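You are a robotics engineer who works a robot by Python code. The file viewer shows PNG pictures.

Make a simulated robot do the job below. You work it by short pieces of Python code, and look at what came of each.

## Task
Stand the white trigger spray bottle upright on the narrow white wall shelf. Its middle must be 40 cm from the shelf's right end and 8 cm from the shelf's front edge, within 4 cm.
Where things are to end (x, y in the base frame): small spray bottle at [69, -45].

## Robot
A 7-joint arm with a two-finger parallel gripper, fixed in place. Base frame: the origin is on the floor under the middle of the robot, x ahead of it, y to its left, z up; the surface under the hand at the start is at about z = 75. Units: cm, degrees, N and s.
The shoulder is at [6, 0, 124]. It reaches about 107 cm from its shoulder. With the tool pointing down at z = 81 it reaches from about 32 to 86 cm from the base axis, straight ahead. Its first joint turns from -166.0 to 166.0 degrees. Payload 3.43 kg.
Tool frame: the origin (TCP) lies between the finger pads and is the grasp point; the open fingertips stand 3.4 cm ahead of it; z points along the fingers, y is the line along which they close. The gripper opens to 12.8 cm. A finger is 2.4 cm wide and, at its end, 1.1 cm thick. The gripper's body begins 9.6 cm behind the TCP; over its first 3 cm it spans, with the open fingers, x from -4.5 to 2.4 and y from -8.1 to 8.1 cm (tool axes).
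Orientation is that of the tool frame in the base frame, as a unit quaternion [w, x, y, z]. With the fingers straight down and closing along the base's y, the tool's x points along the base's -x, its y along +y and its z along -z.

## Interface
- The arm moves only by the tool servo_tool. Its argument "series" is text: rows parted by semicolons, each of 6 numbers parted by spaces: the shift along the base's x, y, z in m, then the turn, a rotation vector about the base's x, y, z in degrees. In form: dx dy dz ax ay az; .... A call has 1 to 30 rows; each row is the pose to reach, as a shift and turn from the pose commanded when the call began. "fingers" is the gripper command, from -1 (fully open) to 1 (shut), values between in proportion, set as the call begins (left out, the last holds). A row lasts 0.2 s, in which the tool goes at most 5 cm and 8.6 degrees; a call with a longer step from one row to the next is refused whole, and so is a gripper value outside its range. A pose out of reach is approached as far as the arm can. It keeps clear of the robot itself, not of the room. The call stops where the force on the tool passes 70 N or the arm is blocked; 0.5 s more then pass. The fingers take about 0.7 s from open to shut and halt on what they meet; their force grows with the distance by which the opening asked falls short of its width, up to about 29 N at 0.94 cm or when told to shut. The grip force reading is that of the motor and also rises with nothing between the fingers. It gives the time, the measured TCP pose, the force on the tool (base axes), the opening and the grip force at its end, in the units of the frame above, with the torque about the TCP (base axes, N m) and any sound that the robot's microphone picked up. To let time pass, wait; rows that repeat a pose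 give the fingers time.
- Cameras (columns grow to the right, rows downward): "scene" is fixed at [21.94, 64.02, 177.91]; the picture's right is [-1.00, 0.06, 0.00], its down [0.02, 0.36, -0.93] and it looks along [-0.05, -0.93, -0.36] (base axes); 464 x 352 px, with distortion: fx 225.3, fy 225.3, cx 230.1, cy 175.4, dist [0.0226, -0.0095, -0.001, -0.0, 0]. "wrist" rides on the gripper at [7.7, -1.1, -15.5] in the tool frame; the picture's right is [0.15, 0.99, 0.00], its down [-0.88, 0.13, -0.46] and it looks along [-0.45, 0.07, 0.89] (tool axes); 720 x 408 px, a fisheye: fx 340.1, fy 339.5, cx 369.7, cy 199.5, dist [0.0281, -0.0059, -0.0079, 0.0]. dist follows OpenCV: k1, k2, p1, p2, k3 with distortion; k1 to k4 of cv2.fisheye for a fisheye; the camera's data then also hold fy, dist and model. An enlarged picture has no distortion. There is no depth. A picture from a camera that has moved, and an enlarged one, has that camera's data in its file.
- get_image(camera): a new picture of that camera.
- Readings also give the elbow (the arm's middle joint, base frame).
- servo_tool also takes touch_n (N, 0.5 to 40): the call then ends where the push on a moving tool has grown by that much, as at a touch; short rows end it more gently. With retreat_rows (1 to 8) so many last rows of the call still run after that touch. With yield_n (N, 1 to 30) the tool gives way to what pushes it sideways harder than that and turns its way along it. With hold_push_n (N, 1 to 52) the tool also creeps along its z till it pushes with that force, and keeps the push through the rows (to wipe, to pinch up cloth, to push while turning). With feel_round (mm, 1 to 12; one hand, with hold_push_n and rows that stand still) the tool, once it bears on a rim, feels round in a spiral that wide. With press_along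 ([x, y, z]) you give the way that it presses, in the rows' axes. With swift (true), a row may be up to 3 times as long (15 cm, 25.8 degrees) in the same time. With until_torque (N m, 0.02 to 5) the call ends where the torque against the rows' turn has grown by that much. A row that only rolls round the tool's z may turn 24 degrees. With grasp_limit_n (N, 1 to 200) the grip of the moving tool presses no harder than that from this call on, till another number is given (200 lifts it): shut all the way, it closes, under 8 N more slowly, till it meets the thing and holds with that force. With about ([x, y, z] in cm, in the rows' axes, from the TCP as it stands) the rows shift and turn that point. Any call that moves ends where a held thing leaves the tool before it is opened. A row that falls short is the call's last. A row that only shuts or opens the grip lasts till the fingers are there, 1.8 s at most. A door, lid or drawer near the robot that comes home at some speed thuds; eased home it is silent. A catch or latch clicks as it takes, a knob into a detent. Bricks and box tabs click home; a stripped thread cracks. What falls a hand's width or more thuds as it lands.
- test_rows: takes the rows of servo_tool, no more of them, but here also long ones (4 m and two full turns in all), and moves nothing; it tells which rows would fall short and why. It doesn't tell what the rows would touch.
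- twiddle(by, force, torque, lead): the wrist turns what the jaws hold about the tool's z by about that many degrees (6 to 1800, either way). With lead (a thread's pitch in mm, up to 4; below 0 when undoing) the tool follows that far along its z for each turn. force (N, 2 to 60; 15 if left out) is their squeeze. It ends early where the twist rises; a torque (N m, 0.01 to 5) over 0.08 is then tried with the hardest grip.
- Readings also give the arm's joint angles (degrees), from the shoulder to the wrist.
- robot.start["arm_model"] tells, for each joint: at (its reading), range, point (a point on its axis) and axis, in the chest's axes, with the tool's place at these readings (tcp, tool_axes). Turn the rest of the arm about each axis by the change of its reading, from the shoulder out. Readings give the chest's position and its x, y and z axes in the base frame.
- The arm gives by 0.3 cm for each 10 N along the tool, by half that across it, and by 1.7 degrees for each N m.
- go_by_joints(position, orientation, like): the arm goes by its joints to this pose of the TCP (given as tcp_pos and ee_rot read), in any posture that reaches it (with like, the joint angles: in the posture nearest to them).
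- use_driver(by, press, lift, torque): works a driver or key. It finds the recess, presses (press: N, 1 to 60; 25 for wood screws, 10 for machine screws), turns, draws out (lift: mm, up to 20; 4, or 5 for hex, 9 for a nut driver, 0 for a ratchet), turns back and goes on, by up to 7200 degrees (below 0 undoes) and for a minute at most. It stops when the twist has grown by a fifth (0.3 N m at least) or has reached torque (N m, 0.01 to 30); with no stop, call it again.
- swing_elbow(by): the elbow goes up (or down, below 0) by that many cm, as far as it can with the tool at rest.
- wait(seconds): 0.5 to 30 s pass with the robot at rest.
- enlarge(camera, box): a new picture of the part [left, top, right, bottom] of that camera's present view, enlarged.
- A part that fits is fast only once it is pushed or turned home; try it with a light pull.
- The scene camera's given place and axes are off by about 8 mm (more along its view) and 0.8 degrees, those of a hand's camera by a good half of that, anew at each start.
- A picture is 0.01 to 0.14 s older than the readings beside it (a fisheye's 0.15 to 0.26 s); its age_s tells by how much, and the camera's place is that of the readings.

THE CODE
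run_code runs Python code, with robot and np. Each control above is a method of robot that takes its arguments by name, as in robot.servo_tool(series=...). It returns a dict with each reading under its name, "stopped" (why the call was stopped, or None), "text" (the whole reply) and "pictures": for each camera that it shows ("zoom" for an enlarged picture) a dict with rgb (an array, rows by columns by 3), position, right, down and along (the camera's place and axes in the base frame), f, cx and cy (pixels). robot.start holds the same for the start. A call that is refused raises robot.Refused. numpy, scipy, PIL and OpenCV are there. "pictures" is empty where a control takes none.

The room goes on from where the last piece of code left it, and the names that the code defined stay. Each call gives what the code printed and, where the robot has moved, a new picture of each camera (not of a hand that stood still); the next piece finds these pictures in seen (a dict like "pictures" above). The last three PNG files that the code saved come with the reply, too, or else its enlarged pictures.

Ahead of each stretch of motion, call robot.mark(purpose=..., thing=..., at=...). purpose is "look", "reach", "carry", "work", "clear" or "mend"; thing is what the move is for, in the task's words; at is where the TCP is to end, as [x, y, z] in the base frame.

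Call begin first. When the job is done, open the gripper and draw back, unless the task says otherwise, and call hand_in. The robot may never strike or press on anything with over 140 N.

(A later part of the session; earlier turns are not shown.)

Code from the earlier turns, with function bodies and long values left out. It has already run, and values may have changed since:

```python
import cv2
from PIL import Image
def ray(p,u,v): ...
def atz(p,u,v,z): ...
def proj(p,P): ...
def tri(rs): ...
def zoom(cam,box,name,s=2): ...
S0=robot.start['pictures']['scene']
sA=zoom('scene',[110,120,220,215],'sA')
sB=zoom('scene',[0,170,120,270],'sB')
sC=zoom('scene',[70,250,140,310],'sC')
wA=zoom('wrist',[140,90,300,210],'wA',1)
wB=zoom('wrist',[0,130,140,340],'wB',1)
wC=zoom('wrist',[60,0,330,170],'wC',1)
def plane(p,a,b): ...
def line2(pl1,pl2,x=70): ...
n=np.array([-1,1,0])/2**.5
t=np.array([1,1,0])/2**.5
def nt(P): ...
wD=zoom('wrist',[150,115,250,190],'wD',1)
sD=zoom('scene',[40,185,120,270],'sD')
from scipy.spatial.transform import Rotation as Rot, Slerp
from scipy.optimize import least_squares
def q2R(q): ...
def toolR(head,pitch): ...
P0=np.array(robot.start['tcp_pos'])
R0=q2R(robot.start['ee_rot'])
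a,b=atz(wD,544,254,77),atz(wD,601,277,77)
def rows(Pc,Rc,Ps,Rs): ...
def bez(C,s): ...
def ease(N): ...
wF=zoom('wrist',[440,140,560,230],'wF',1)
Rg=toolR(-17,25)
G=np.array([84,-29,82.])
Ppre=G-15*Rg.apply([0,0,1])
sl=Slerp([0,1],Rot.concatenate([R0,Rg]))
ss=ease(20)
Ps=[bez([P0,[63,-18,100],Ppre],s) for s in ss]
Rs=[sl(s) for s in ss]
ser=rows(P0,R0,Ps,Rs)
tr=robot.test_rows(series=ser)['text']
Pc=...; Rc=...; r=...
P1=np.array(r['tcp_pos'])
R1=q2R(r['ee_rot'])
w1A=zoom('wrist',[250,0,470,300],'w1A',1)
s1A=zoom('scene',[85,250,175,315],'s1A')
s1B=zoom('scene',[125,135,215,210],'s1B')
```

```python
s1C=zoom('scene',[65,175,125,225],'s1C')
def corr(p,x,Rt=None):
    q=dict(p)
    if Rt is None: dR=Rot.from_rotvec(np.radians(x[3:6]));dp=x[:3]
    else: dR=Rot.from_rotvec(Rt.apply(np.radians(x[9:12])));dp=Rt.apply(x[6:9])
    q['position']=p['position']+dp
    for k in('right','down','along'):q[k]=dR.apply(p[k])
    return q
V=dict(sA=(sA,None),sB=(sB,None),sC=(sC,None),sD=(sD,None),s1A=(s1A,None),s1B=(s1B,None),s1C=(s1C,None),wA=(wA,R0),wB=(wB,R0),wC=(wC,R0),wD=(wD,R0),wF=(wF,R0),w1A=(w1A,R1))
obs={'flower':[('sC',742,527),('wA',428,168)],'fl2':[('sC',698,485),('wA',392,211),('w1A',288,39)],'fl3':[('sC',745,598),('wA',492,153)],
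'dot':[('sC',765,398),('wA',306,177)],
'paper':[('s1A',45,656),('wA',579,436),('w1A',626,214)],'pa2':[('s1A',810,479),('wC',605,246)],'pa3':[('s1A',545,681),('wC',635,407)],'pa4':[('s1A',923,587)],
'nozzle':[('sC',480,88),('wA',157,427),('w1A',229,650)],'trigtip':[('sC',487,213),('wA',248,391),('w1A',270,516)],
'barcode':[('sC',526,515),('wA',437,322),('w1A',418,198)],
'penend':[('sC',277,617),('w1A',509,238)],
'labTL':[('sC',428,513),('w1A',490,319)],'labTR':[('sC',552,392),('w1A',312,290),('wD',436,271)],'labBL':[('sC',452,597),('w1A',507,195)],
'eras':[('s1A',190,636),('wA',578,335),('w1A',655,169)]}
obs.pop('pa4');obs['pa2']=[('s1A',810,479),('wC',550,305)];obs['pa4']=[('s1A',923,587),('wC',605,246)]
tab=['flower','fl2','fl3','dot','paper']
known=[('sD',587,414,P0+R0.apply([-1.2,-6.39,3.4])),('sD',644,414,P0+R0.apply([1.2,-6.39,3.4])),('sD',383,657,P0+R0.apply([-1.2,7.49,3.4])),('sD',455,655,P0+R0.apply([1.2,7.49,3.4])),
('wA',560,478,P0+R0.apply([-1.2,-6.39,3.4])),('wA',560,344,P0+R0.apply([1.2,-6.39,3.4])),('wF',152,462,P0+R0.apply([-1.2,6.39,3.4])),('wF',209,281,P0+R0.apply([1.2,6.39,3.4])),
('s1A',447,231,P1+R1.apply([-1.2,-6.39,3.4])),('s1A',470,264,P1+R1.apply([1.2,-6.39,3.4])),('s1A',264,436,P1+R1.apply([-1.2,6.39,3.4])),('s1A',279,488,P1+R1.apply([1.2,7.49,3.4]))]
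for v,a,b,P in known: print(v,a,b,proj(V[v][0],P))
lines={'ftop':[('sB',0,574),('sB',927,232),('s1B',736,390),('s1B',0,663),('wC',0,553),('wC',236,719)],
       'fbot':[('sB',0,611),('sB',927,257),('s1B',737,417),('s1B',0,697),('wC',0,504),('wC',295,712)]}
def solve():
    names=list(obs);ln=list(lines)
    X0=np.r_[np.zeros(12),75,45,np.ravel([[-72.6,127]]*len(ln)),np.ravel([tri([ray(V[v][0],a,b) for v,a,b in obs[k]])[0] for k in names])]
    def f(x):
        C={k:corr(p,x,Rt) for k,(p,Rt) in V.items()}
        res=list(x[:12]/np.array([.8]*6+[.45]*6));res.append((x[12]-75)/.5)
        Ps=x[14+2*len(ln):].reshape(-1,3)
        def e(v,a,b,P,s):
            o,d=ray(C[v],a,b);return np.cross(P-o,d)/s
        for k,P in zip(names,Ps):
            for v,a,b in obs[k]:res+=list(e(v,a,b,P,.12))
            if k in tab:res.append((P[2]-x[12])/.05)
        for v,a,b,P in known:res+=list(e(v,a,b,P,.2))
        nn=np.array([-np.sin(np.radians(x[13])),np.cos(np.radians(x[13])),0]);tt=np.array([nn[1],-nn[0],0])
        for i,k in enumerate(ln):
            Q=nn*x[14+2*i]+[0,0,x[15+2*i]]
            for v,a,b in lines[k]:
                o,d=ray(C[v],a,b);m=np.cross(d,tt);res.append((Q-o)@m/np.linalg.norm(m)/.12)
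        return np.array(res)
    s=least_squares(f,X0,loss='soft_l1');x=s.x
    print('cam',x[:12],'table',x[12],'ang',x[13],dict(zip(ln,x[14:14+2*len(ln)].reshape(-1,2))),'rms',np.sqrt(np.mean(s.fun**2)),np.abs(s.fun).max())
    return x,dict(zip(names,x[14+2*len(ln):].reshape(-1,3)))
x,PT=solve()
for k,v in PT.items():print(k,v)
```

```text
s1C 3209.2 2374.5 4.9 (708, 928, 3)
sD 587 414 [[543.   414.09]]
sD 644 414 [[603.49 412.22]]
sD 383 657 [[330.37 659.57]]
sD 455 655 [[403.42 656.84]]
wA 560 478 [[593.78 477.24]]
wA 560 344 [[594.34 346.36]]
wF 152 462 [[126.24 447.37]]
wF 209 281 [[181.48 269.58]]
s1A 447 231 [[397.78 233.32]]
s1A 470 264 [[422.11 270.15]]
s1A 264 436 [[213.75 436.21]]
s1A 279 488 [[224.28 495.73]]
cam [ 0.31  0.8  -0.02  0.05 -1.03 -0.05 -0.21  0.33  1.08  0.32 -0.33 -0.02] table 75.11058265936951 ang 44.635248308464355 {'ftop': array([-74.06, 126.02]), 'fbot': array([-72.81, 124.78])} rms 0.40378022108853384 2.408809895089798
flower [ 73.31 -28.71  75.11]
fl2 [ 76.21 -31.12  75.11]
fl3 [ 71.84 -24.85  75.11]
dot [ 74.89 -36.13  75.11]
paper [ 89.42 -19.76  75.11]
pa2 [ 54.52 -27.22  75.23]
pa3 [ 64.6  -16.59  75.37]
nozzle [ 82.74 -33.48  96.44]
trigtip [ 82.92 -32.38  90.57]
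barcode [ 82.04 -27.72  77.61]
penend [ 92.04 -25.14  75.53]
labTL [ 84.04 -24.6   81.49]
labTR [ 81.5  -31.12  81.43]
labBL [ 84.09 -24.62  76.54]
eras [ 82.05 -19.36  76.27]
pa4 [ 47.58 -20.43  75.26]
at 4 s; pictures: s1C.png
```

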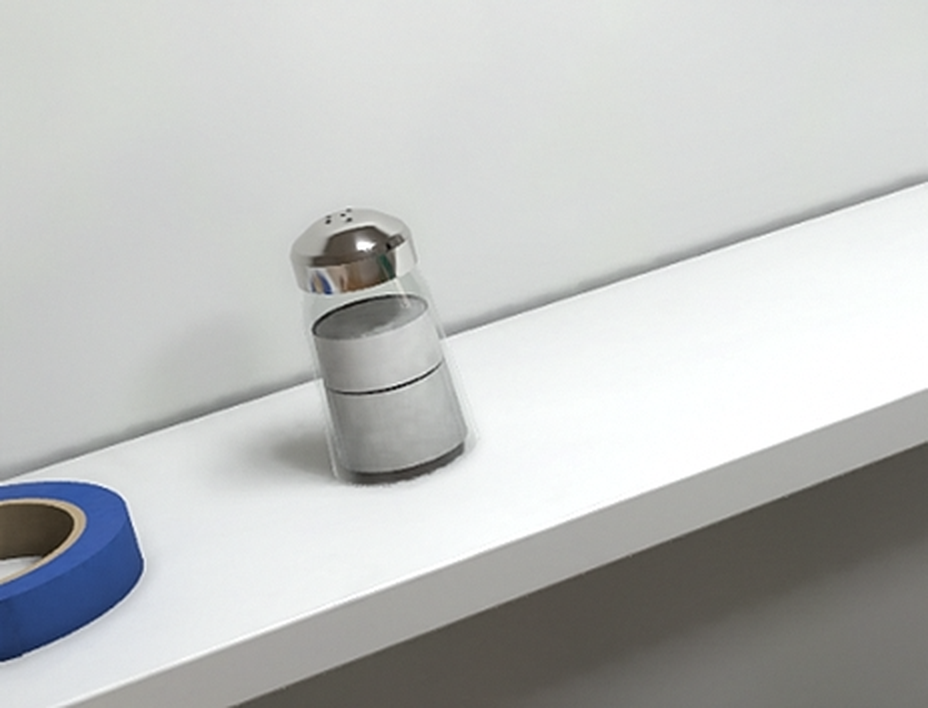

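```python
obs['salt']=[('s1C',340,216),('wB',121,256)]
known=[(v,a,b,P if v[0]=='s' else P+R0.apply([0,0,-.7])) for v,a,b,P in known]
x,PT=solve()
for k,v in PT.items():print(k,v,nt(v))
C={k:corr(p,x,Rt) for k,(p,Rt) in V.items()}
print('collar',tri([ray(C['w1A'],365,566),ray(C['sC'],410,250)]))
# silhouettes (vertical planes) of the body
sil=[('w1A',301,300),('w1A',313,190),('w1A',497,320),('w1A',512,205),('sC',363,490),('sC',388,575),('sC',556,400),('sC',574,470)]
silc=[('w1A',326,560),('w1A',403,570)]
def fb(p):
    cx,cy,ang,a,b=p;th=np.linspace(0,2*np.pi,720);e=2/E
    u=a*np.sign(np.cos(th))*abs(np.cos(th))**e;v=b*np.sign(np.sin(th))*abs(np.sin(th))**e
    A=np.radians(ang);Q=np.c_[cx+u*np.cos(A)-v*np.sin(A),cy+u*np.sin(A)+v*np.cos(A)]
    res=[]
    for vv,aa,bb in sil:
        o,d=ray(C[vv],aa,bb);m=np.array([-d[1],d[0]]);m/=np.linalg.norm(m)
        s=(Q-o[:2])@m;res.append(s.min() if s.mean()>0 else s.max())
    for k in('labTL','labTR','labBL','barcode'):res.append(np.linalg.norm(Q-PT[k][:2],axis=1).min())
    dd=PT['labTL']-PT['labTR'];res.append((ang-np.degrees(np.arctan2(dd[1],dd[0])))/20)
    return res
for E in(2.3,2.8,3.5):
    s=least_squares(fb,[84.5,-28.5,70,4,2.5]);print(E,s.x,s.cost)
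for z in (126,127,128):
    print(z,nt(atz(C['s1B'],736,390,z)),nt(atz(C['s1B'],0,663,z)),nt(atz(C['s1B'],0,520,z)),nt(atz(C['s1B'],377,452,z)),nt(atz(C['s1C'],405,455,z)))
print('wall foot',nt(atz(C['w1A'],0,98,75.1)),nt(atz(C['w1A'],310,204,75.1)),nt(atz(C['sC'],560,360,75.1)))
print('shoulder',[ (lambda o,d:o+d*((np.array([84.5,-28.5])-o[:2])@d[:2])/(d[:2]@d[:2]))(*ray(C['w1A'],*p)) for p in[(298,340),(490,362),(340,480),(350,688)]])
```

```text
cam [ 0.18  1.03  0.09 -0.01 -1.02 -0.03 -0.38  0.32  0.71  0.19 -0.11  0.03] table 75.25772812982684 ang 44.7500794575087 {'ftop': array([-75.04, 125.64]), 'fbot': array([-73.65, 124.46])} rms 0.3912493127965576 1.5846571321556109
flower [ 73.18 -28.6   75.26] [-71.97  31.53  75.26]
fl2 [ 76.08 -31.02  75.26] [-75.73  31.86  75.26]
fl3 [ 71.71 -24.74  75.26] [-68.2   33.22  75.26]
dot [ 74.77 -36.02  75.26] [-78.34  27.4   75.26]
paper [ 89.29 -19.62  75.26] [-77.01  49.27  75.26]
pa2 [ 54.38 -27.09  75.43] [-57.61  19.3   75.43]
pa3 [ 64.48 -16.47  75.52] [-57.24  33.95  75.52]
nozzle [ 82.64 -33.38  96.63] [-82.04  34.83  96.63]
trigtip [ 82.82 -32.28  90.75] [-81.39  35.74  90.75]
barcode [ 81.92 -27.61  77.76] [-77.45  38.4   77.76]
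penend [ 91.91 -25.    75.68] [-82.67  47.32  75.68]
labTL [ 83.91 -24.47  81.66] [-76.64  42.03  81.66]
labTR [ 81.39 -31.02  81.59] [-79.49  35.62  81.59]
labBL [ 83.97 -24.49  76.69] [-76.69  42.06  76.69]
eras [ 81.93 -19.22  76.44] [-71.52  44.34  76.44]
pa4 [ 47.43 -20.29  75.46] [-47.88  19.19  75.46]
salt [ 81.04 -29.28 136.91] [-78.01  36.6  136.91]
collar (array([ 84.13, -28.35,  92.4 ]), [0.009686035149682765, 0.009686035149656746])
2.3 [ 84.27 -28.35  68.3    4.19   2.59] 0.02957409929595976
2.8 [ 84.3  -28.38  68.95   4.1    2.5 ] 0.004939794965213811
3.5 [ 84.29 -28.41  69.44   4.02   2.38] 0.025956881716271037
126 [-74.29 -24.31 126.  ] [-74.31  25.28 126.  ] [-92.1  17.4 126. ] [-83.76  -2.72 126.  ] [-83.41  35.34 126.  ]
127 [-72.27 -22.65 127.  ] [-72.3   25.98 127.  ] [-89.75  18.25 127.  ] [-81.57  -1.48 127.  ] [-81.22  35.84 127.  ]
128 [-70.26 -21.   128.  ] [-70.29  26.68 128.  ] [-87.39  19.1  128.  ] [-79.37  -0.25 128.  ] [-79.04  36.35 128.  ]
wall foot [-88.71  24.55  75.1 ] [-88.79  38.82  75.1 ] [-88.42  32.89  75.1 ]
shoulder [array([ 83.04, -32.19,  83.37]), array([ 84.96, -24.37,  83.22]), array([ 84.07, -29.91,  88.93]), array([ 84.53, -28.4 ,  97.78])]
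at 4 s; pictures: none, as the robot has not moved
```

```python
def go(Cs,Rn,N,hold=0,**kw):
    global Pc,Rc
    sl=Slerp([0,1],Rot.concatenate([Rc,Rn]));ss=list(ease(N))+[1.]*hold
    Ps=[bez([Pc]+list(Cs),s) for s in ss];Rs=[sl(s) for s in ss]
    r=robot.servo_tool(series=rows(Pc,Rc,Ps,Rs),**kw);print(r['text'])
    if r['stopped']: Pc,Rc=np.array(r['tcp_pos']),q2R(r['ee_rot'])
    else: Pc,Rc=Ps[-1],Rn
    return r
print(Pc,P1,np.degrees((R1*Rc.inv()).as_rotvec()))
Pc=P1.copy()
G=np.array([84.3,-28.4,81.7]);Rg=toolR(-21,25)
robot.mark(purpose='reach',thing='white trigger spray bottle',at=[float(v) for v in G])
r=go([G-6*Rg.apply([0,0,1]),G],Rg,9)
```

```text
[ 71.   -25.03  88.34] [ 71.04 -25.02  88.53] [ 0.09 -0.08  0.15]
time_s: 6.7
tcp_pos: [84.24, -28.37, 81.64]
ee_rot: [0.527, 0.154, 0.83, -0.096]
wrist_force: [0.1, 0.6, -0.3]
torque: [-0.01, -0.01, 0.01]
finger_gap: 12.78
grasp_force: 0.1
joint angles: [62.4, 57.2, -93.5, 79.5, -3.9, -42.9, 74.8]
elbow: [26.58, -30.35, 99.92]
joints allow a turn about the tool's z of: [310.0, -310.0]
chest position: [5.99, 0.02, 123.95]
chest axes: [[1.0, 0.0, 0.0001], [0.0, 1.0, 0.0001], [-0.0001, -0.0001, 1.0]]
at 7 s; pictures: scene, wrist
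```

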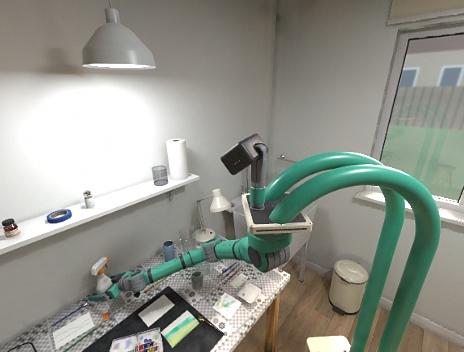

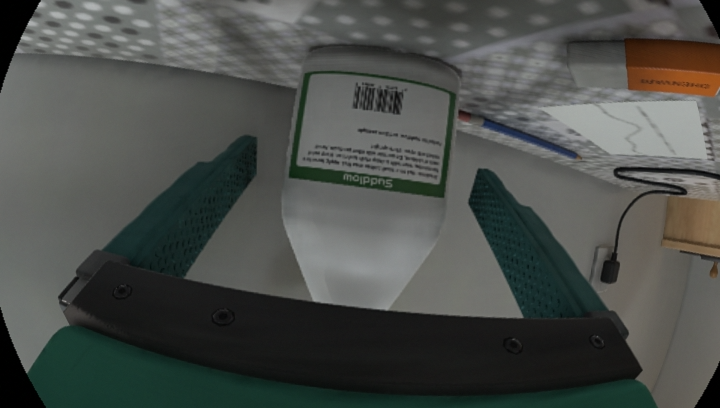

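```python
W2=seen['wrist']
r=robot.servo_tool(series='0 0 0 0 0 0',fingers=1,grasp_limit_n=25);print(r['text'])
s2A=zoom('scene',[70,250,150,315],'s2A')
```

```text
time_s: 8.3
tcp_pos: [84.22, -28.39, 81.64]
ee_rot: [0.526, 0.155, 0.83, -0.097]
wrist_force: [0.4, -0.1, 0.2]
mean force: [0.13, 0.1, 0.14]
torque: [-0.01, 0.04, 0.0]
finger_gap: 7.99
grasp_force: 23.2
joint angles: [62.4, 57.1, -93.5, 79.6, -3.9, -42.9, 74.8]
elbow: [26.26, -30.3, 100.05]
joints allow a turn about the tool's z of: [310.0, -310.0]
chest position: [5.99, 0.02, 123.95]
chest axes: [[1.0, 0.0, 0.0001], [0.0, 1.0, 0.0001], [-0.0001, -0.0001, 1.0]]
s2A 2472.0 1770.1 -812.1 (708, 928, 3)
at 8 s; pictures: scene, wrist, s2A.png
```

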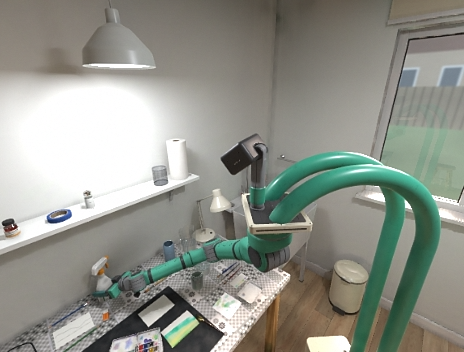

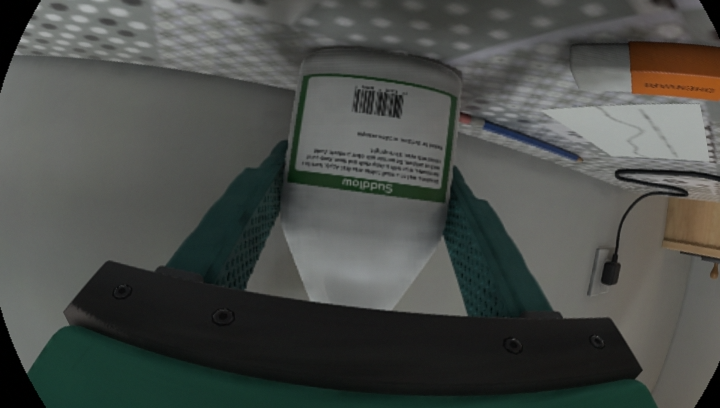

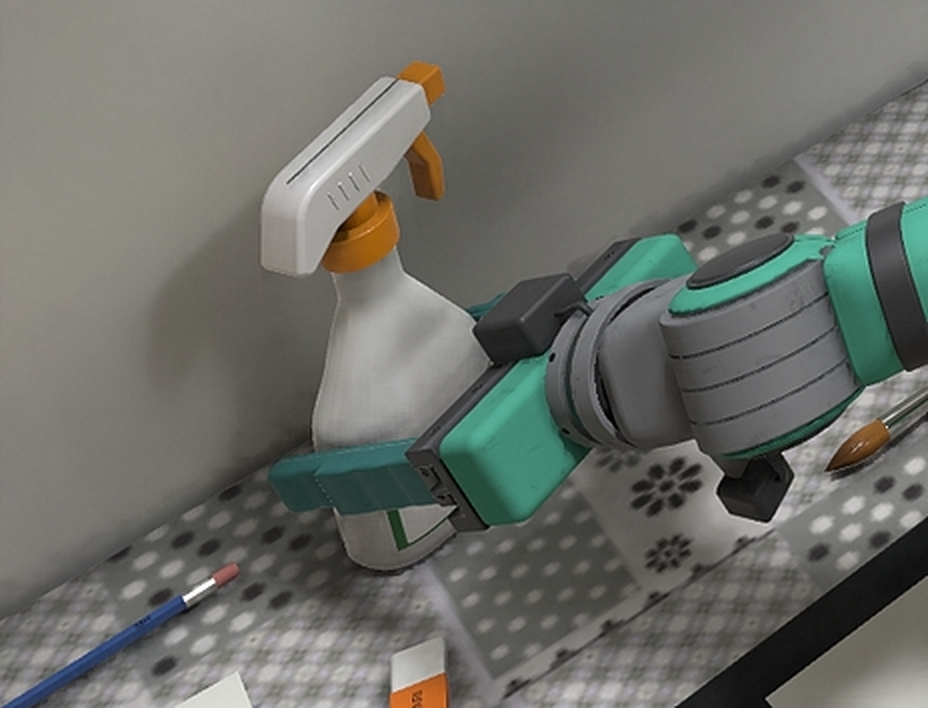

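```python
W3=seen['wrist']
def W(a,b,z):return a*n+b*t+np.array([0,0,z])
Cs=[W(-79.5,39.5,93),W(-53,33,90),W(-59,20,120),W(-63,17.3,139)]
Rp=toolR(-45,25);N=28
ss=ease(N);sl=Slerp([0,1],Rot.concatenate([Rc,Rp]))
Ps=[bez([Pc]+Cs,s) for s in ss]
print(np.array([nt(p) for p in Ps])[::2]);print(np.linalg.norm(np.diff(Ps,axis=0),axis=1).max())
ok=all(nt(p)[0]>-65 for p in Ps if p[2]>104)
tr=robot.test_rows(series=rows(Pc,Rc,Ps+[W(-80.3,17.3,137),W(-80.3,17.3,132)],[sl(s) for s in ss]+[Rp,Rp]))['text'];print(tr,ok)
if ok and 'every row' in tr:
    robot.mark(purpose='carry',thing='white trigger spray bottle',at=[69,-45,133.8])
    r=go(Cs,Rp,N)
```

```text
[[-79.69  39.53  81.87]
 [-79.51  39.48  83.06]
 [-78.64  39.24  85.01]
 [-76.56  38.57  87.34]
 [-73.21  37.26  90.03]
 [-69.11  35.18  93.43]
 [-65.11  32.39  97.99]
 [-62.04  29.13 103.94]
 [-60.37  25.76 111.1 ]
 [-60.06  22.68 118.8 ]
 [-60.68  20.25 126.13]
 [-61.64  18.61 132.23]
 [-62.48  17.71 136.51]
 [-62.94  17.34 138.72]]
4.166718591310065
every row is in reach True
time_s: 12.6
tcp_pos: [62.56, -23.61, 107.23]
ee_rot: [0.507, 0.257, 0.805, -0.167]
wrist_force: [0.7, 0.1, -5.0]
torque: [0.08, 0.22, -0.02]
finger_gap: 2.37
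grasp_force: 0.4
joint angles: [76.4, 64.6, -85.2, 133.5, 8.2, -97.8, 70.4]
elbow: [19.14, -37.17, 105.48]
joints allow a turn about the tool's z of: [150.0, -140.0]
chest position: [6.0, 0.01, 123.95]
chest axes: [[1.0, 0.0, 0.0], [0.0, 1.0, 0.0001], [0.0, -0.0001, 1.0]]
stopped in row 17: the held thing left the tool; the commanded pose is now the measured one
at 13 s; pictures: scene, wrist
```

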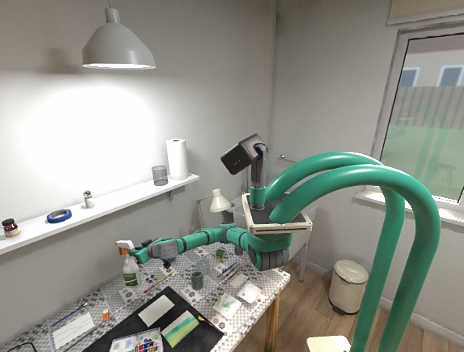

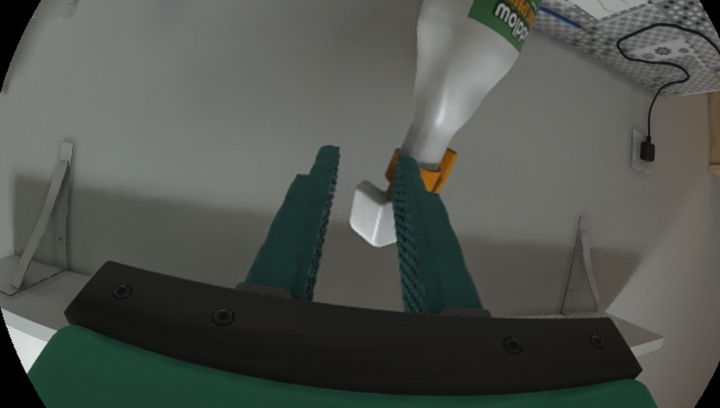

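```python
S4=seen['scene'];W4=seen['wrist']
a=robot.get_image(camera='wrist');print(a['text']);Image.fromarray(a['pictures']['wrist']['rgb']).save('w4.png')
s4A=zoom('scene',[70,220,210,340],'s4A')
s4B=zoom('scene',[165,175,275,285],'s4B')
```

```text
taken
s4A 1340.6 995.7 -263.1 (708, 928, 3)
s4B 1457.0 529.5 2.9 (708, 928, 3)
at 15 s; pictures: w4.png, s4A.png, s4B.png
```

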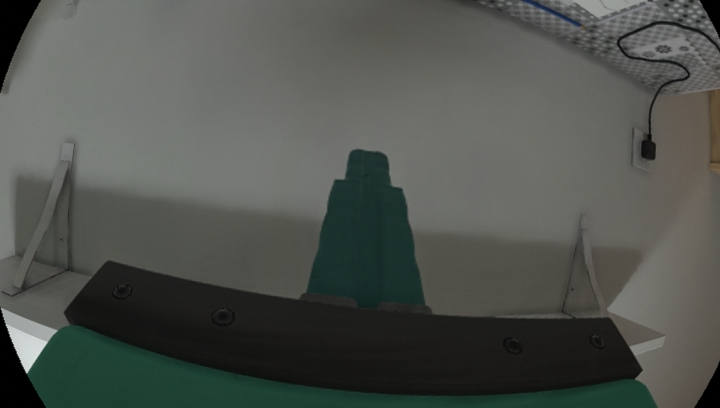

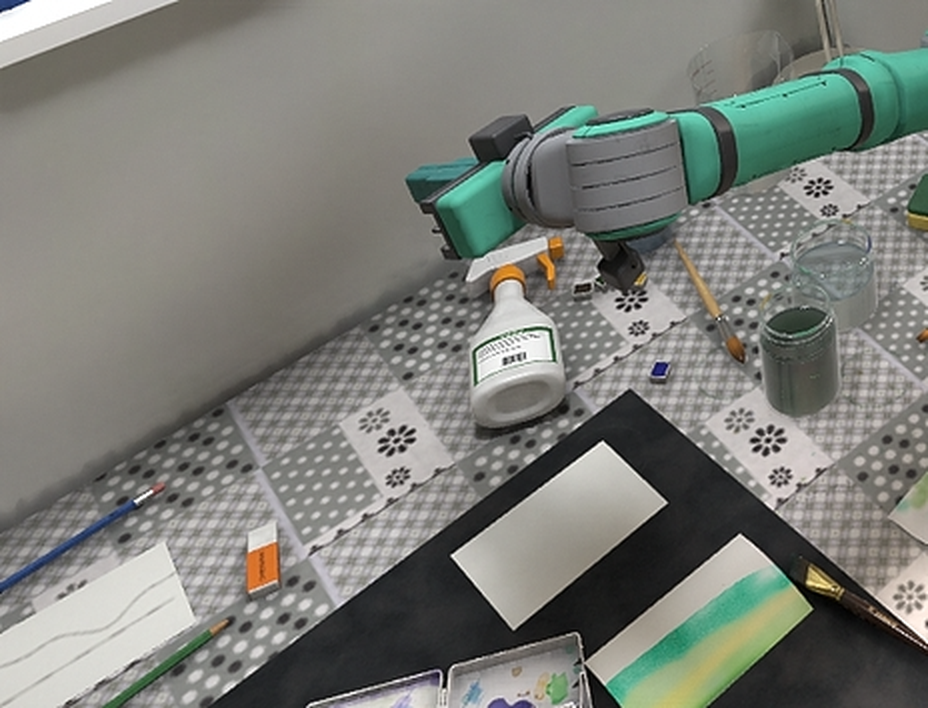

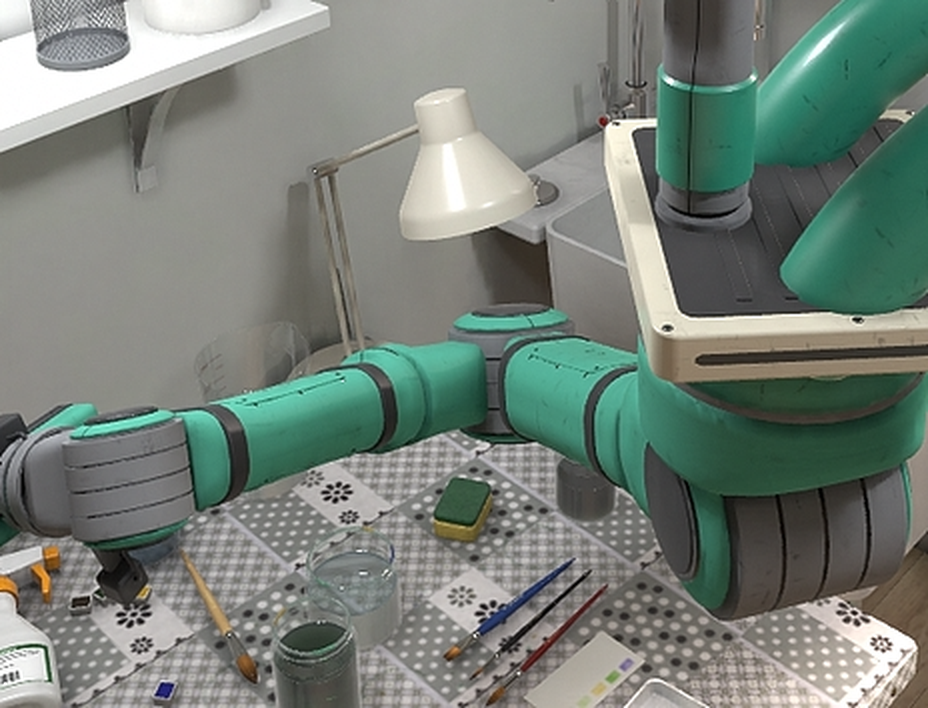

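```python
s4C=zoom('scene',[128,250,194,300],'s4C');c4=corr(s4C,x)
im=Image.fromarray(wC['rgb'][230:430,380:580]).resize((1000,1000),Image.LANCZOS);im.save('orig.png')
s4D=zoom('scene',[0,120,300,352],'s4D')
for k,p in dict(yellow=(460,355),green=(451,371),blue=(482,378),black=(471,394),brushtip=(544,400),brushend=(410,255)).items():print(k,atz(C['wC'],*p,76.1))
```

```text
s4C 3184.6 1435.7 -1046.5 (708, 928, 3)
s4D 693.2 707.5 170.1 (708, 928, 3)
yellow [ 61.54 -38.52  76.1 ]
green [ 63.58 -39.92  76.1 ]
blue [ 63.83 -36.05  76.1 ]
black [ 65.97 -37.71  76.1 ]
brushtip [ 65.3  -28.25  76.1 ]
brushend [ 51.72 -42.92  76.1 ]
at 15 s; pictures: s4C.png, orig.png, s4D.png
```

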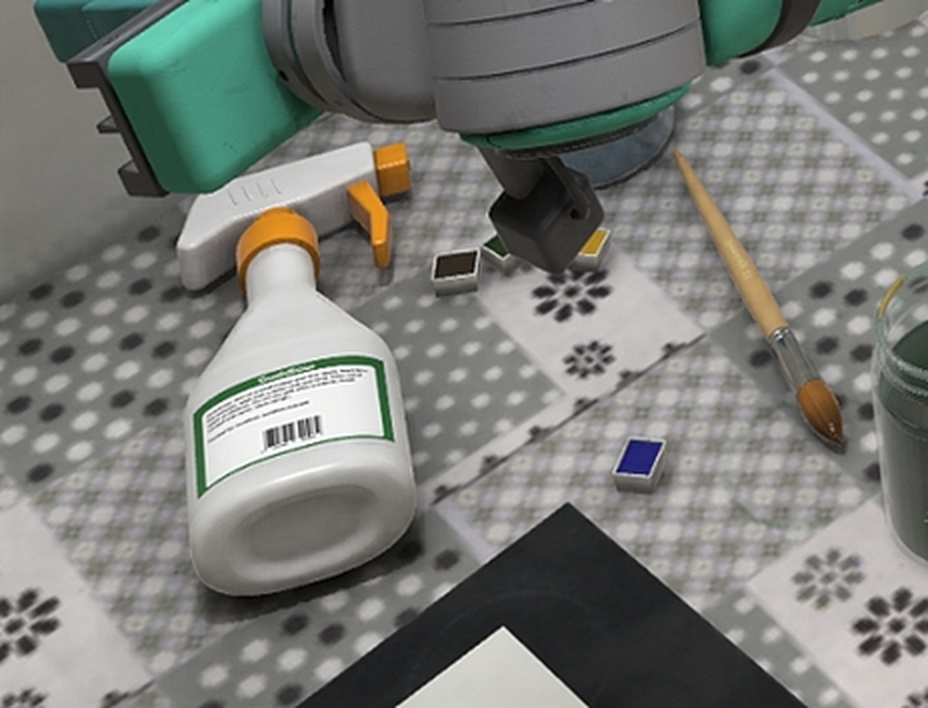

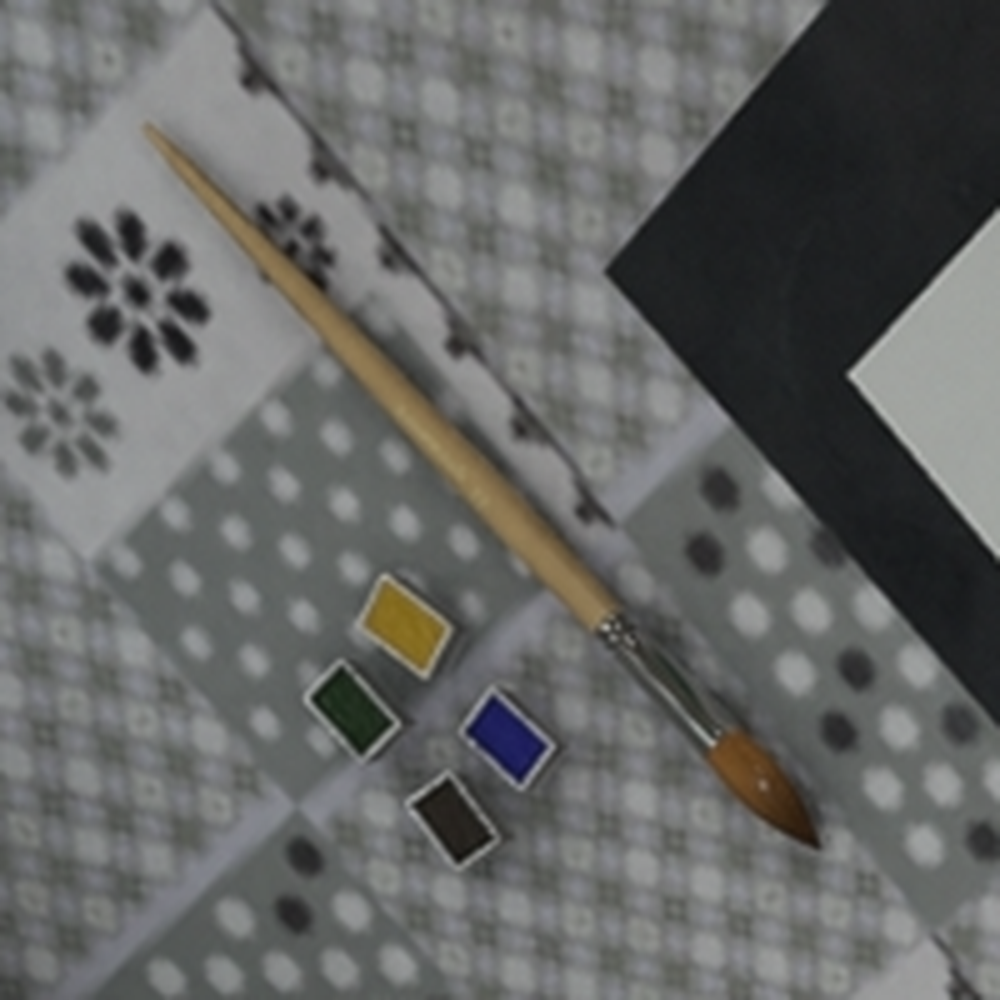

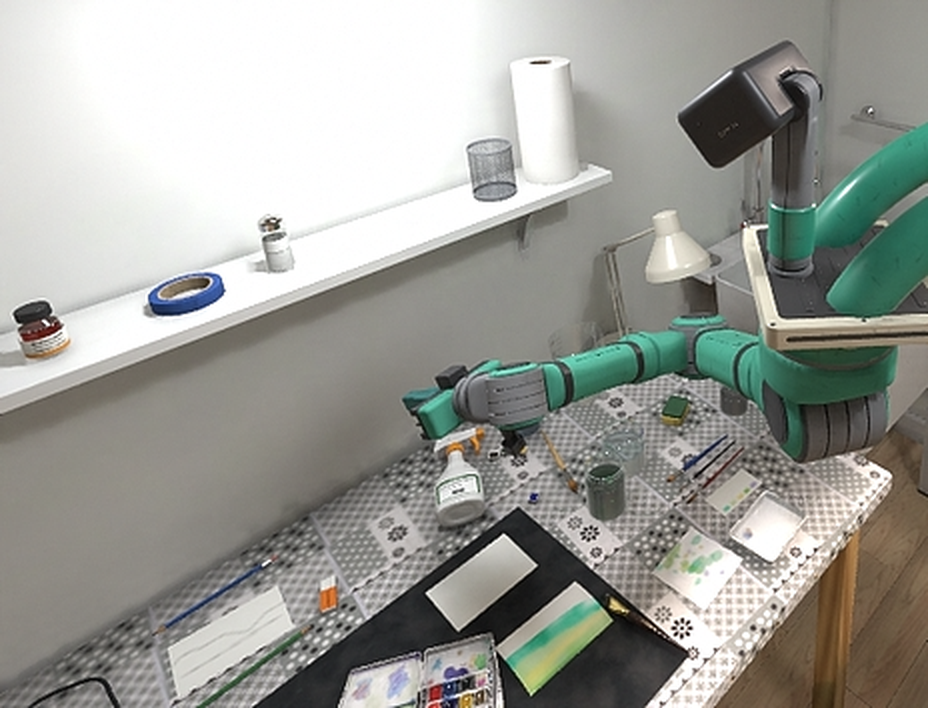

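```python
from PIL import ImageDraw
def ortho(p,z,name,xr=(35,80),yr=(-60,-20),s=22,marks=()):
    xs=xr[0]+np.arange(int((xr[1]-xr[0])*s))/s;ys=yr[1]-np.arange(int((yr[1]-yr[0])*s))/s
    X,Y=np.meshgrid(xs,ys);P=np.c_[X.ravel(),Y.ravel(),np.full(X.size,z)]
    if 'dist' in p: uv=proj(p,P)
    else:
        c=(P-p['position'])@np.array([p['right'],p['down'],p['along']]).T;uv=c[:,:2]/c[:,2:]*p['f']+[p['cx'],p['cy']]
    uv=uv.reshape(*X.shape,2).astype(np.float32)
    im=Image.fromarray(cv2.remap(p['rgb'],uv[...,0],uv[...,1],cv2.INTER_CUBIC));d=ImageDraw.Draw(im)
    for gx in range(int(np.ceil(xr[0]/5))*5,int(xr[1]),5):
        d.text(((gx-xr[0])*s+2,2),str(gx),fill=(255,0,0))
        for gy in range(int(np.ceil(yr[0]/5))*5,int(yr[1]),5):
            u,v=(gx-xr[0])*s,(yr[1]-gy)*s;d.line([u-5,v,u+5,v],fill=(255,0,0));d.line([u,v-5,u,v+5],fill=(255,0,0));d.text((2,v),str(gy),fill=(255,0,0))
    for m in marks:
        d.line([((a-xr[0])*s,(yr[1]-b)*s) for a,b in m],fill=(0,255,255),width=1)
    im.save(name+'.png');return np.array(im)
o0=ortho(C['wC'],76.2,'o0');o4=ortho(c4,76.2,'o4');o4b=ortho(c4,77.6,'o4b',xr=(55,82),yr=(-55,-25),s=32)
```

```text
at 15 s; pictures: o0.png, o4.png, o4b.png
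```

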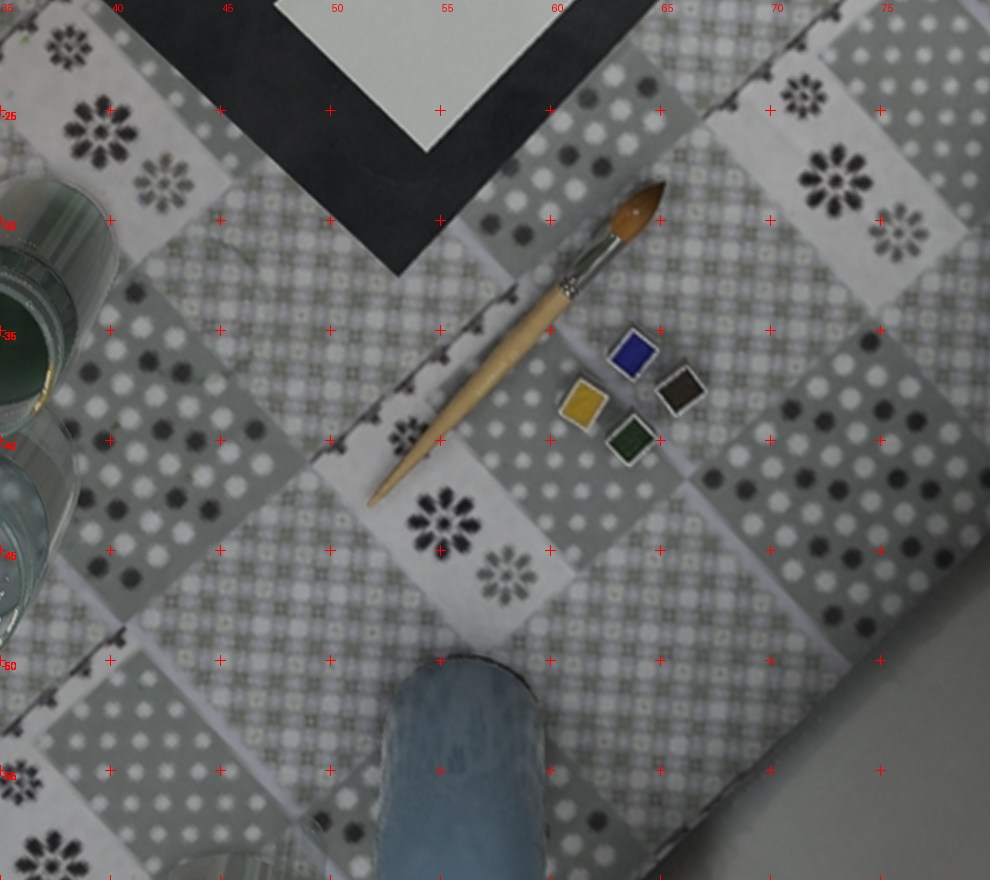

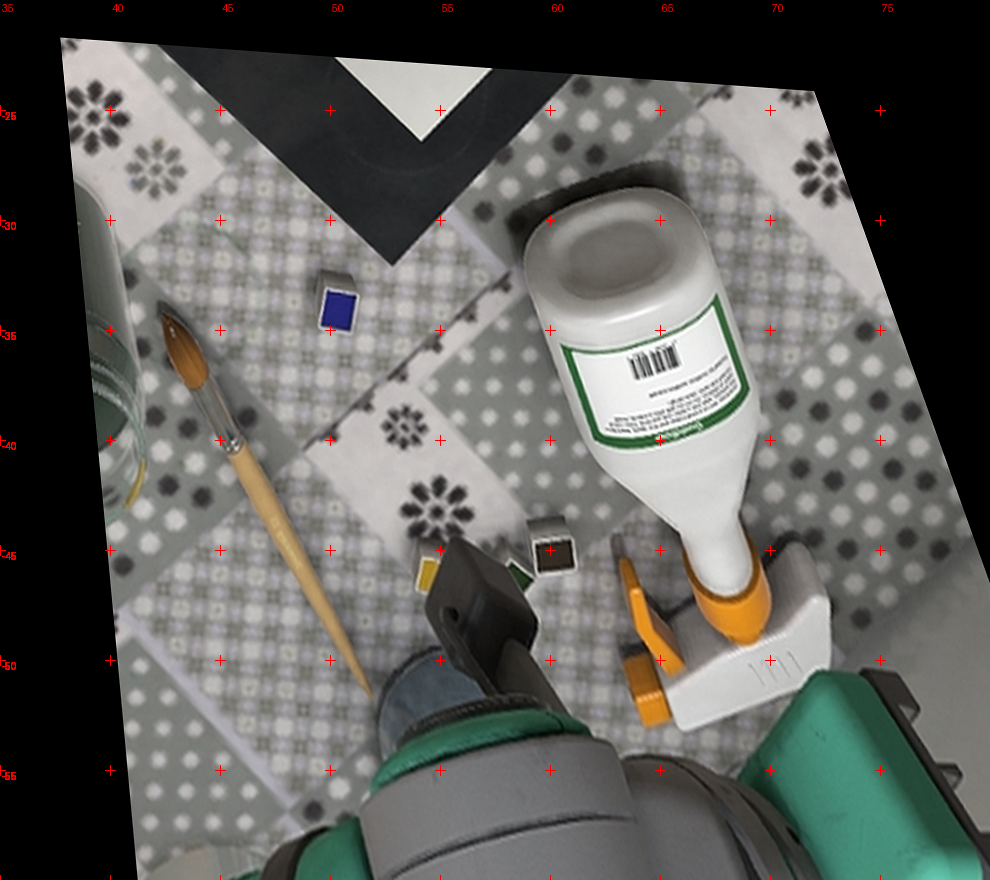

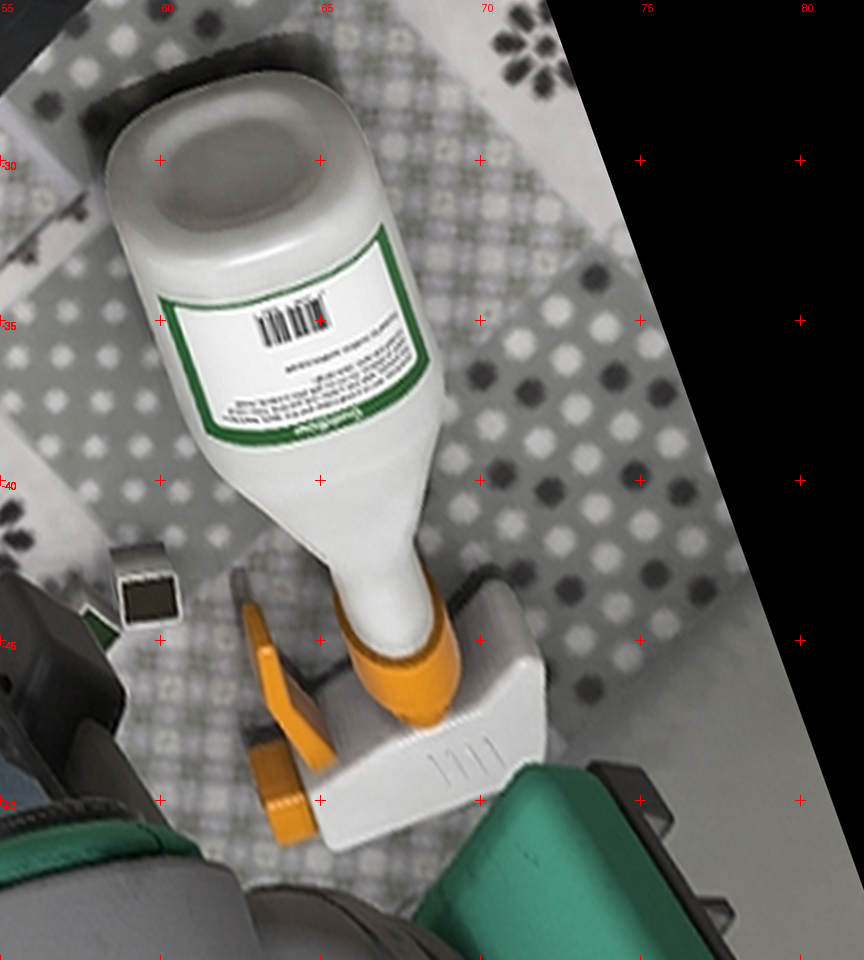

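```python
def gap(g):return 1-g/6.39
def path(Cs,Rn,N,rs=lambda s:s):
    sl=Slerp([0,1],Rot.concatenate([Rc,Rn]));ss=ease(N)
    return [bez([Pc]+list(Cs),s) for s in ss],[sl(min(1,max(0,rs(s)))) for s in ss]
def chk(Ps,Rs,show=True):
    dp=np.linalg.norm(np.diff(np.array([Pc]+Ps),axis=0),axis=1).max()
    da=max(np.degrees((b*a.inv()).magnitude()) for a,b in zip([Rc]+Rs[:-1],Rs))
    if show:
        for P,R in list(zip(Ps,Rs))[1::2]:print(P,'wrist',nt(P+R.apply([0,0,-25.1])),'cam',P+R.apply([7.7,-1.1,-15.5]))
    tr=robot.test_rows(series=rows(Pc,Rc,Ps,Rs))['text'];print(round(dp,2),round(da,2),tr)
    return 'every row' in tr and dp<5 and da<8.6
def run(Ps,Rs,**kw):
    global Pc,Rc
    r=robot.servo_tool(series=rows(Pc,Rc,Ps,Rs),**kw);print('\n'.join(l for l in r['text'].split('\n') if not l.startswith('chest')))
    if r['stopped']: Pc,Rc=np.array(r['tcp_pos']),q2R(r['ee_rot'])
    else: Pc,Rc=np.array(Ps[-1]),Rs[-1]
    return r
Ps,Rs=path([[64,-34,92],[67,-44.3,87]],toolR(-72,90),16)
ok=chk(Ps,Rs)
```

```text
[ 62.69 -24.5  105.94] wrist [-39.74  23.88 117.77] cam [ 48.22 -14.95 106.45]
[ 63.05 -26.85 102.72] wrist [-43.18  23.57 117.21] cam [ 49.35 -16.55 105.34]
[ 63.63 -30.18  98.62] wrist [-48.75  22.88 116.51] cam [ 51.34 -19.3  104.22]
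[ 64.39 -33.98  94.56] wrist [-56.01  21.71 115.69] cam [ 54.13 -23.16 103.41]
[ 65.26 -37.77  91.19] wrist [-64.    20.06 114.66] cam [ 57.36 -27.76 102.94]
[ 66.1  -41.08  88.81] wrist [-71.35  18.21 113.51] cam [ 60.43 -32.36 102.69]
[ 66.75 -43.41  87.45] wrist [-76.67  16.68 112.52] cam [ 62.7  -35.91 102.55]
[ 67.  -44.3  87. ] wrist [-78.7   16.05 112.1 ] cam [ 63.57 -37.32 102.5 ]
2.82 6.83 every row is in reach
at 15 s; pictures: scene, wrist
```

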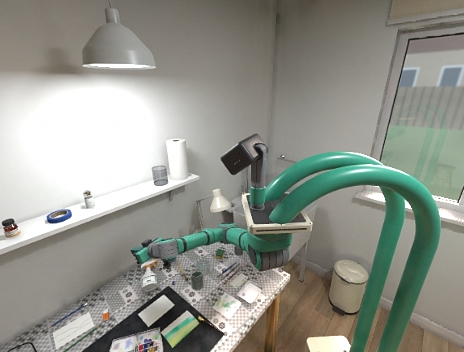

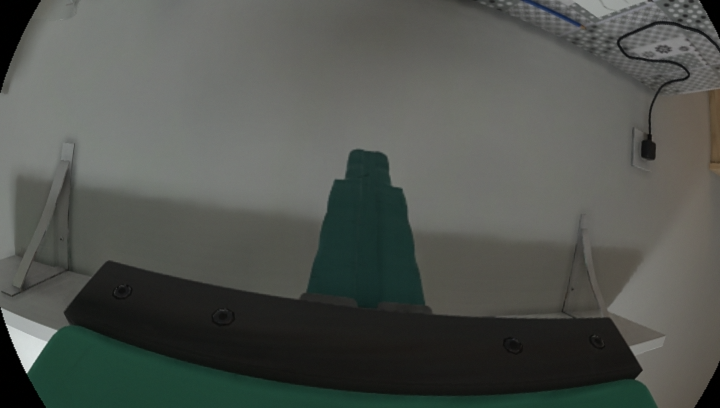

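```python
robot.mark(purpose='mend',thing='white trigger spray bottle',at=[67,-44.3,79])
r=run(Ps,Rs,fingers=gap(4.6),grasp_limit_n=200)
P5=np.array(r['tcp_pos']);R5=q2R(r['ee_rot'])
w5A=zoom('wrist',[260,0,480,220],'w5A',1)
w5B=zoom('wrist',[40,0,330,220],'w5B',1)
s5=zoom('scene',[128,245,194,295],'s5')
```

```text
time_s: 18.2
tcp_pos: [67.03, -44.4, 87.18]
ee_rot: [0.002, 0.588, 0.809, -0.002]
wrist_force: [0.0, -0.1, -0.2]
torque: [-0.01, 0.02, 0.0]
finger_gap: 4.65
grasp_force: 0.1
joint angles: [58.9, 66.6, -60.2, 55.9, 53.5, -98.8, 59.8]
elbow: [30.09, -32.77, 108.56]
joints allow a turn about the tool's z of: [120.0, -230.0]
w5A 954.2 358.8 657.0 (720, 720, 3)
w5B 322.4 691.4 691.4 (720, 720, 3)
s5 3184.6 1435.7 -976.1 (708, 928, 3)
at 18 s; pictures: scene, wrist, w5A.png, w5B.png, s5.png
```

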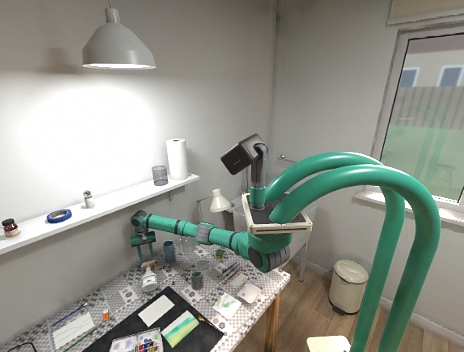

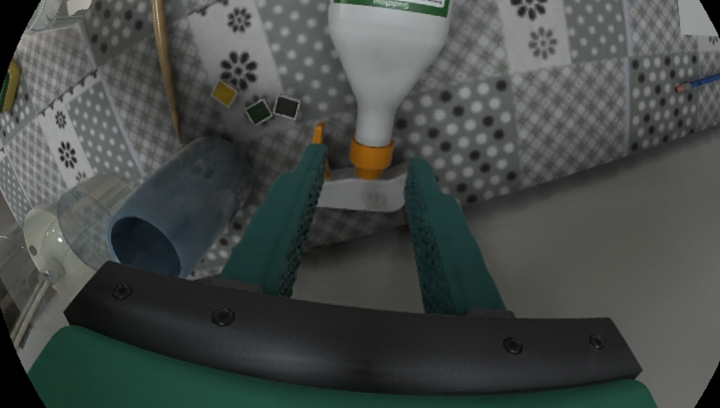

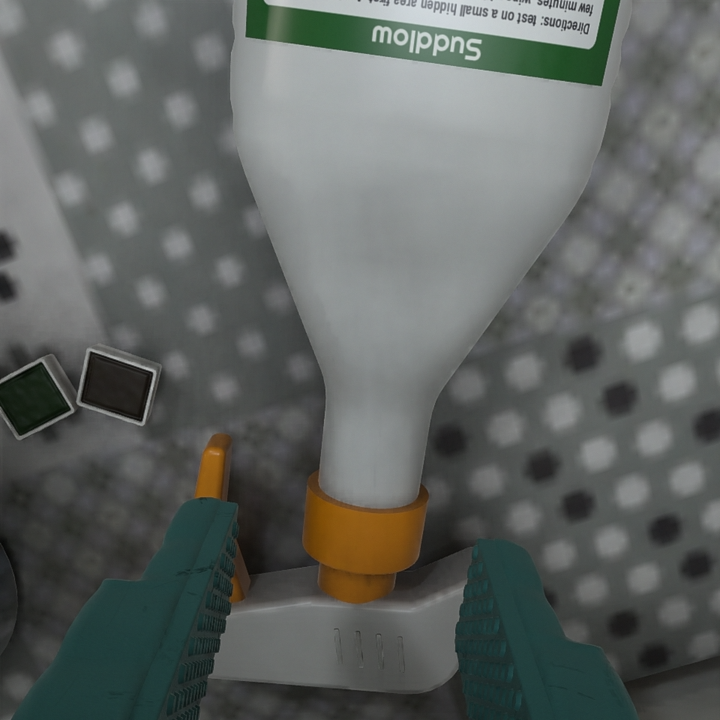

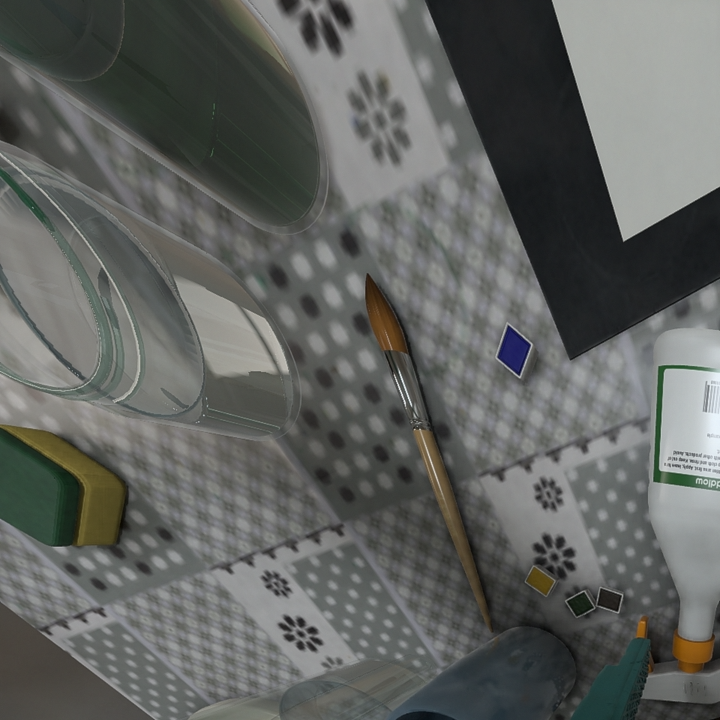

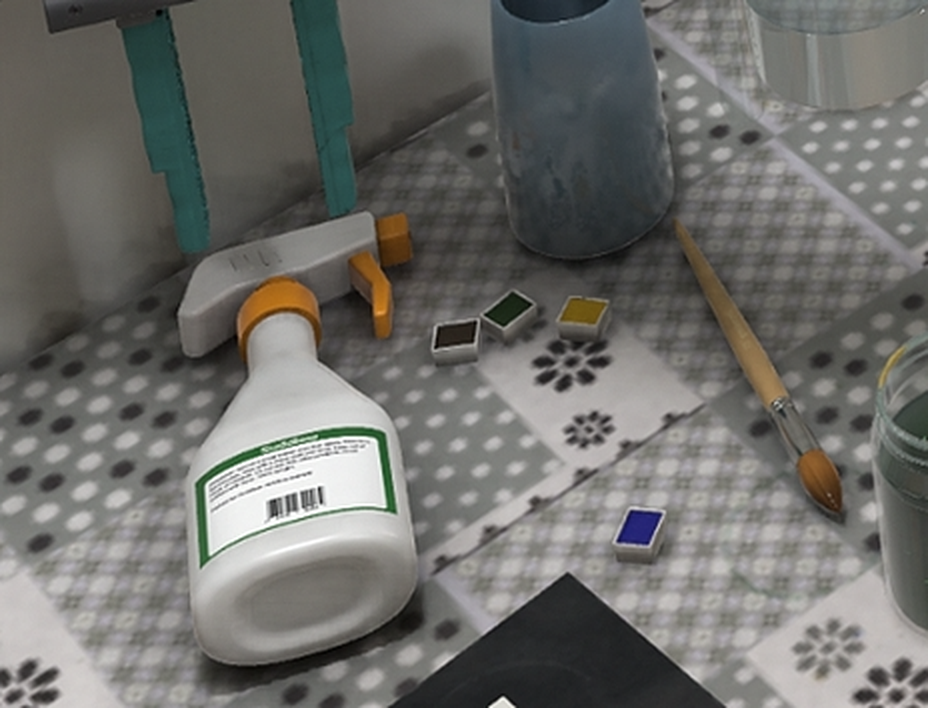

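```python
V.update(w5A=(w5A,R5),w5B=(w5B,R5),s5=(s5,None))
obs.update(mat=[('s5',569,572),('w5B',571,359),('wC',501,284)],flb=[('s5',570,363),('w5B',555,556),('wC',407,288.5)],flc=[('s5',588,430),('w5B',548,494)],
 blue=[('s5',640,527),('w5B',514,351)],black=[('s5',456,334),('w5A',116,385)],green=[('s5',508,309),('w5A',33,396)],yellow=[('s5',583,311),('w5B',541,580)],
 l1=[('s5',387,432),('w5A',246,38)],l2=[('s5',193,485),('w5A',603,87)],sud=[('s5',289,440),('w5A',427,43)],rib=[('s5',256,260),('w5A',371,650)])
obs['pa2'].append(('w5B',622,241));tab+=['flb','flc']
x,PT=solve();C={k:corr(p,x,Rt) for k,(p,Rt) in V.items()}
for k in 'mat flb flc blue black green yellow l1 l2 sud rib'.split():print(k,PT[k],tri([ray(C[v],a,b) for v,a,b in obs[k]])[1])
print('collar',tri([ray(C['s5'],279,331),ray(C['w5A'],368,490)]))
for z in (77.3,77.7):
    print(z,[atz(C['w5A'],*p,z)[:2] for p in[(307,484),(429,497),(326,395),(434,408),(232,110),(605,155)]])
o=ortho(C['w5A'],77.6,'o5',xr=(57,75),yr=(-54,-34),s=45)
o=ortho(C['w5B'],76.2,'o5b',xr=(28,70),yr=(-60,-25),s=24)
```

```text
cam [ 0.06  1.06  0.13 -0.03 -1.01  0.04 -0.36  0.3   0.69  0.18 -0.12  0.  ] table 75.2187512504672 ang 44.85895293984337 {'ftop': array([-75.05, 125.7 ]), 'fbot': array([-73.69, 124.51])} rms 0.34787351741146944 1.5806672149305683
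mat [ 53.06 -33.    75.24] [0.030056939258932554, 0.039486100615475514, 0.020903166922333825]
flb [ 55.21 -44.39  75.22] [0.05389566178164626, 0.016867683044607253, 0.06571532821995224]
flc [ 53.69 -40.53  75.22] [0.05524920437458498, 0.055249204374575436]
blue [ 50.35 -34.28  76.1 ] [0.015609878577878867, 0.015609878577878626]
black [ 60.2  -45.34  76.19] [0.008717878018068143, 0.008717878018076015]
green [ 58.28 -46.63  76.19] [0.043763693674483614, 0.04376369367446976]
yellow [ 54.97 -46.32  76.15] [0.03114442424427849, 0.031144424244303116]
l1 [ 60.63 -36.77  79.26] [0.03321243422203109, 0.033212434222033314]
l2 [ 67.53 -34.32  79.51] [0.010016659909657227, 0.010016659909653572]
sud [ 63.95 -35.36  80.52] [0.012571371705354046, 0.012571371705329615]
rib [ 69.43 -48.63  77.87] [0.017564661039052392, 0.01756466103903492]
collar (array([ 67.31, -44.53,  77.63]), [0.002196362790064366, 0.0021963627900737815])
77.3 [array([ 65.82, -45.2 ]), array([ 68.91, -44.06]), array([ 65.27, -42.85]), array([ 67.9 , -41.91]), array([ 60.65, -38.08]), array([ 68.66, -35.11])]
77.7 [array([ 65.79, -45.07]), array([ 68.82, -43.96]), array([ 65.24, -42.77]), array([ 67.83, -41.85]), array([ 60.7 , -38.07]), array([ 68.58, -35.15])]
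at 18 s; pictures: o5.png, o5b.png
```

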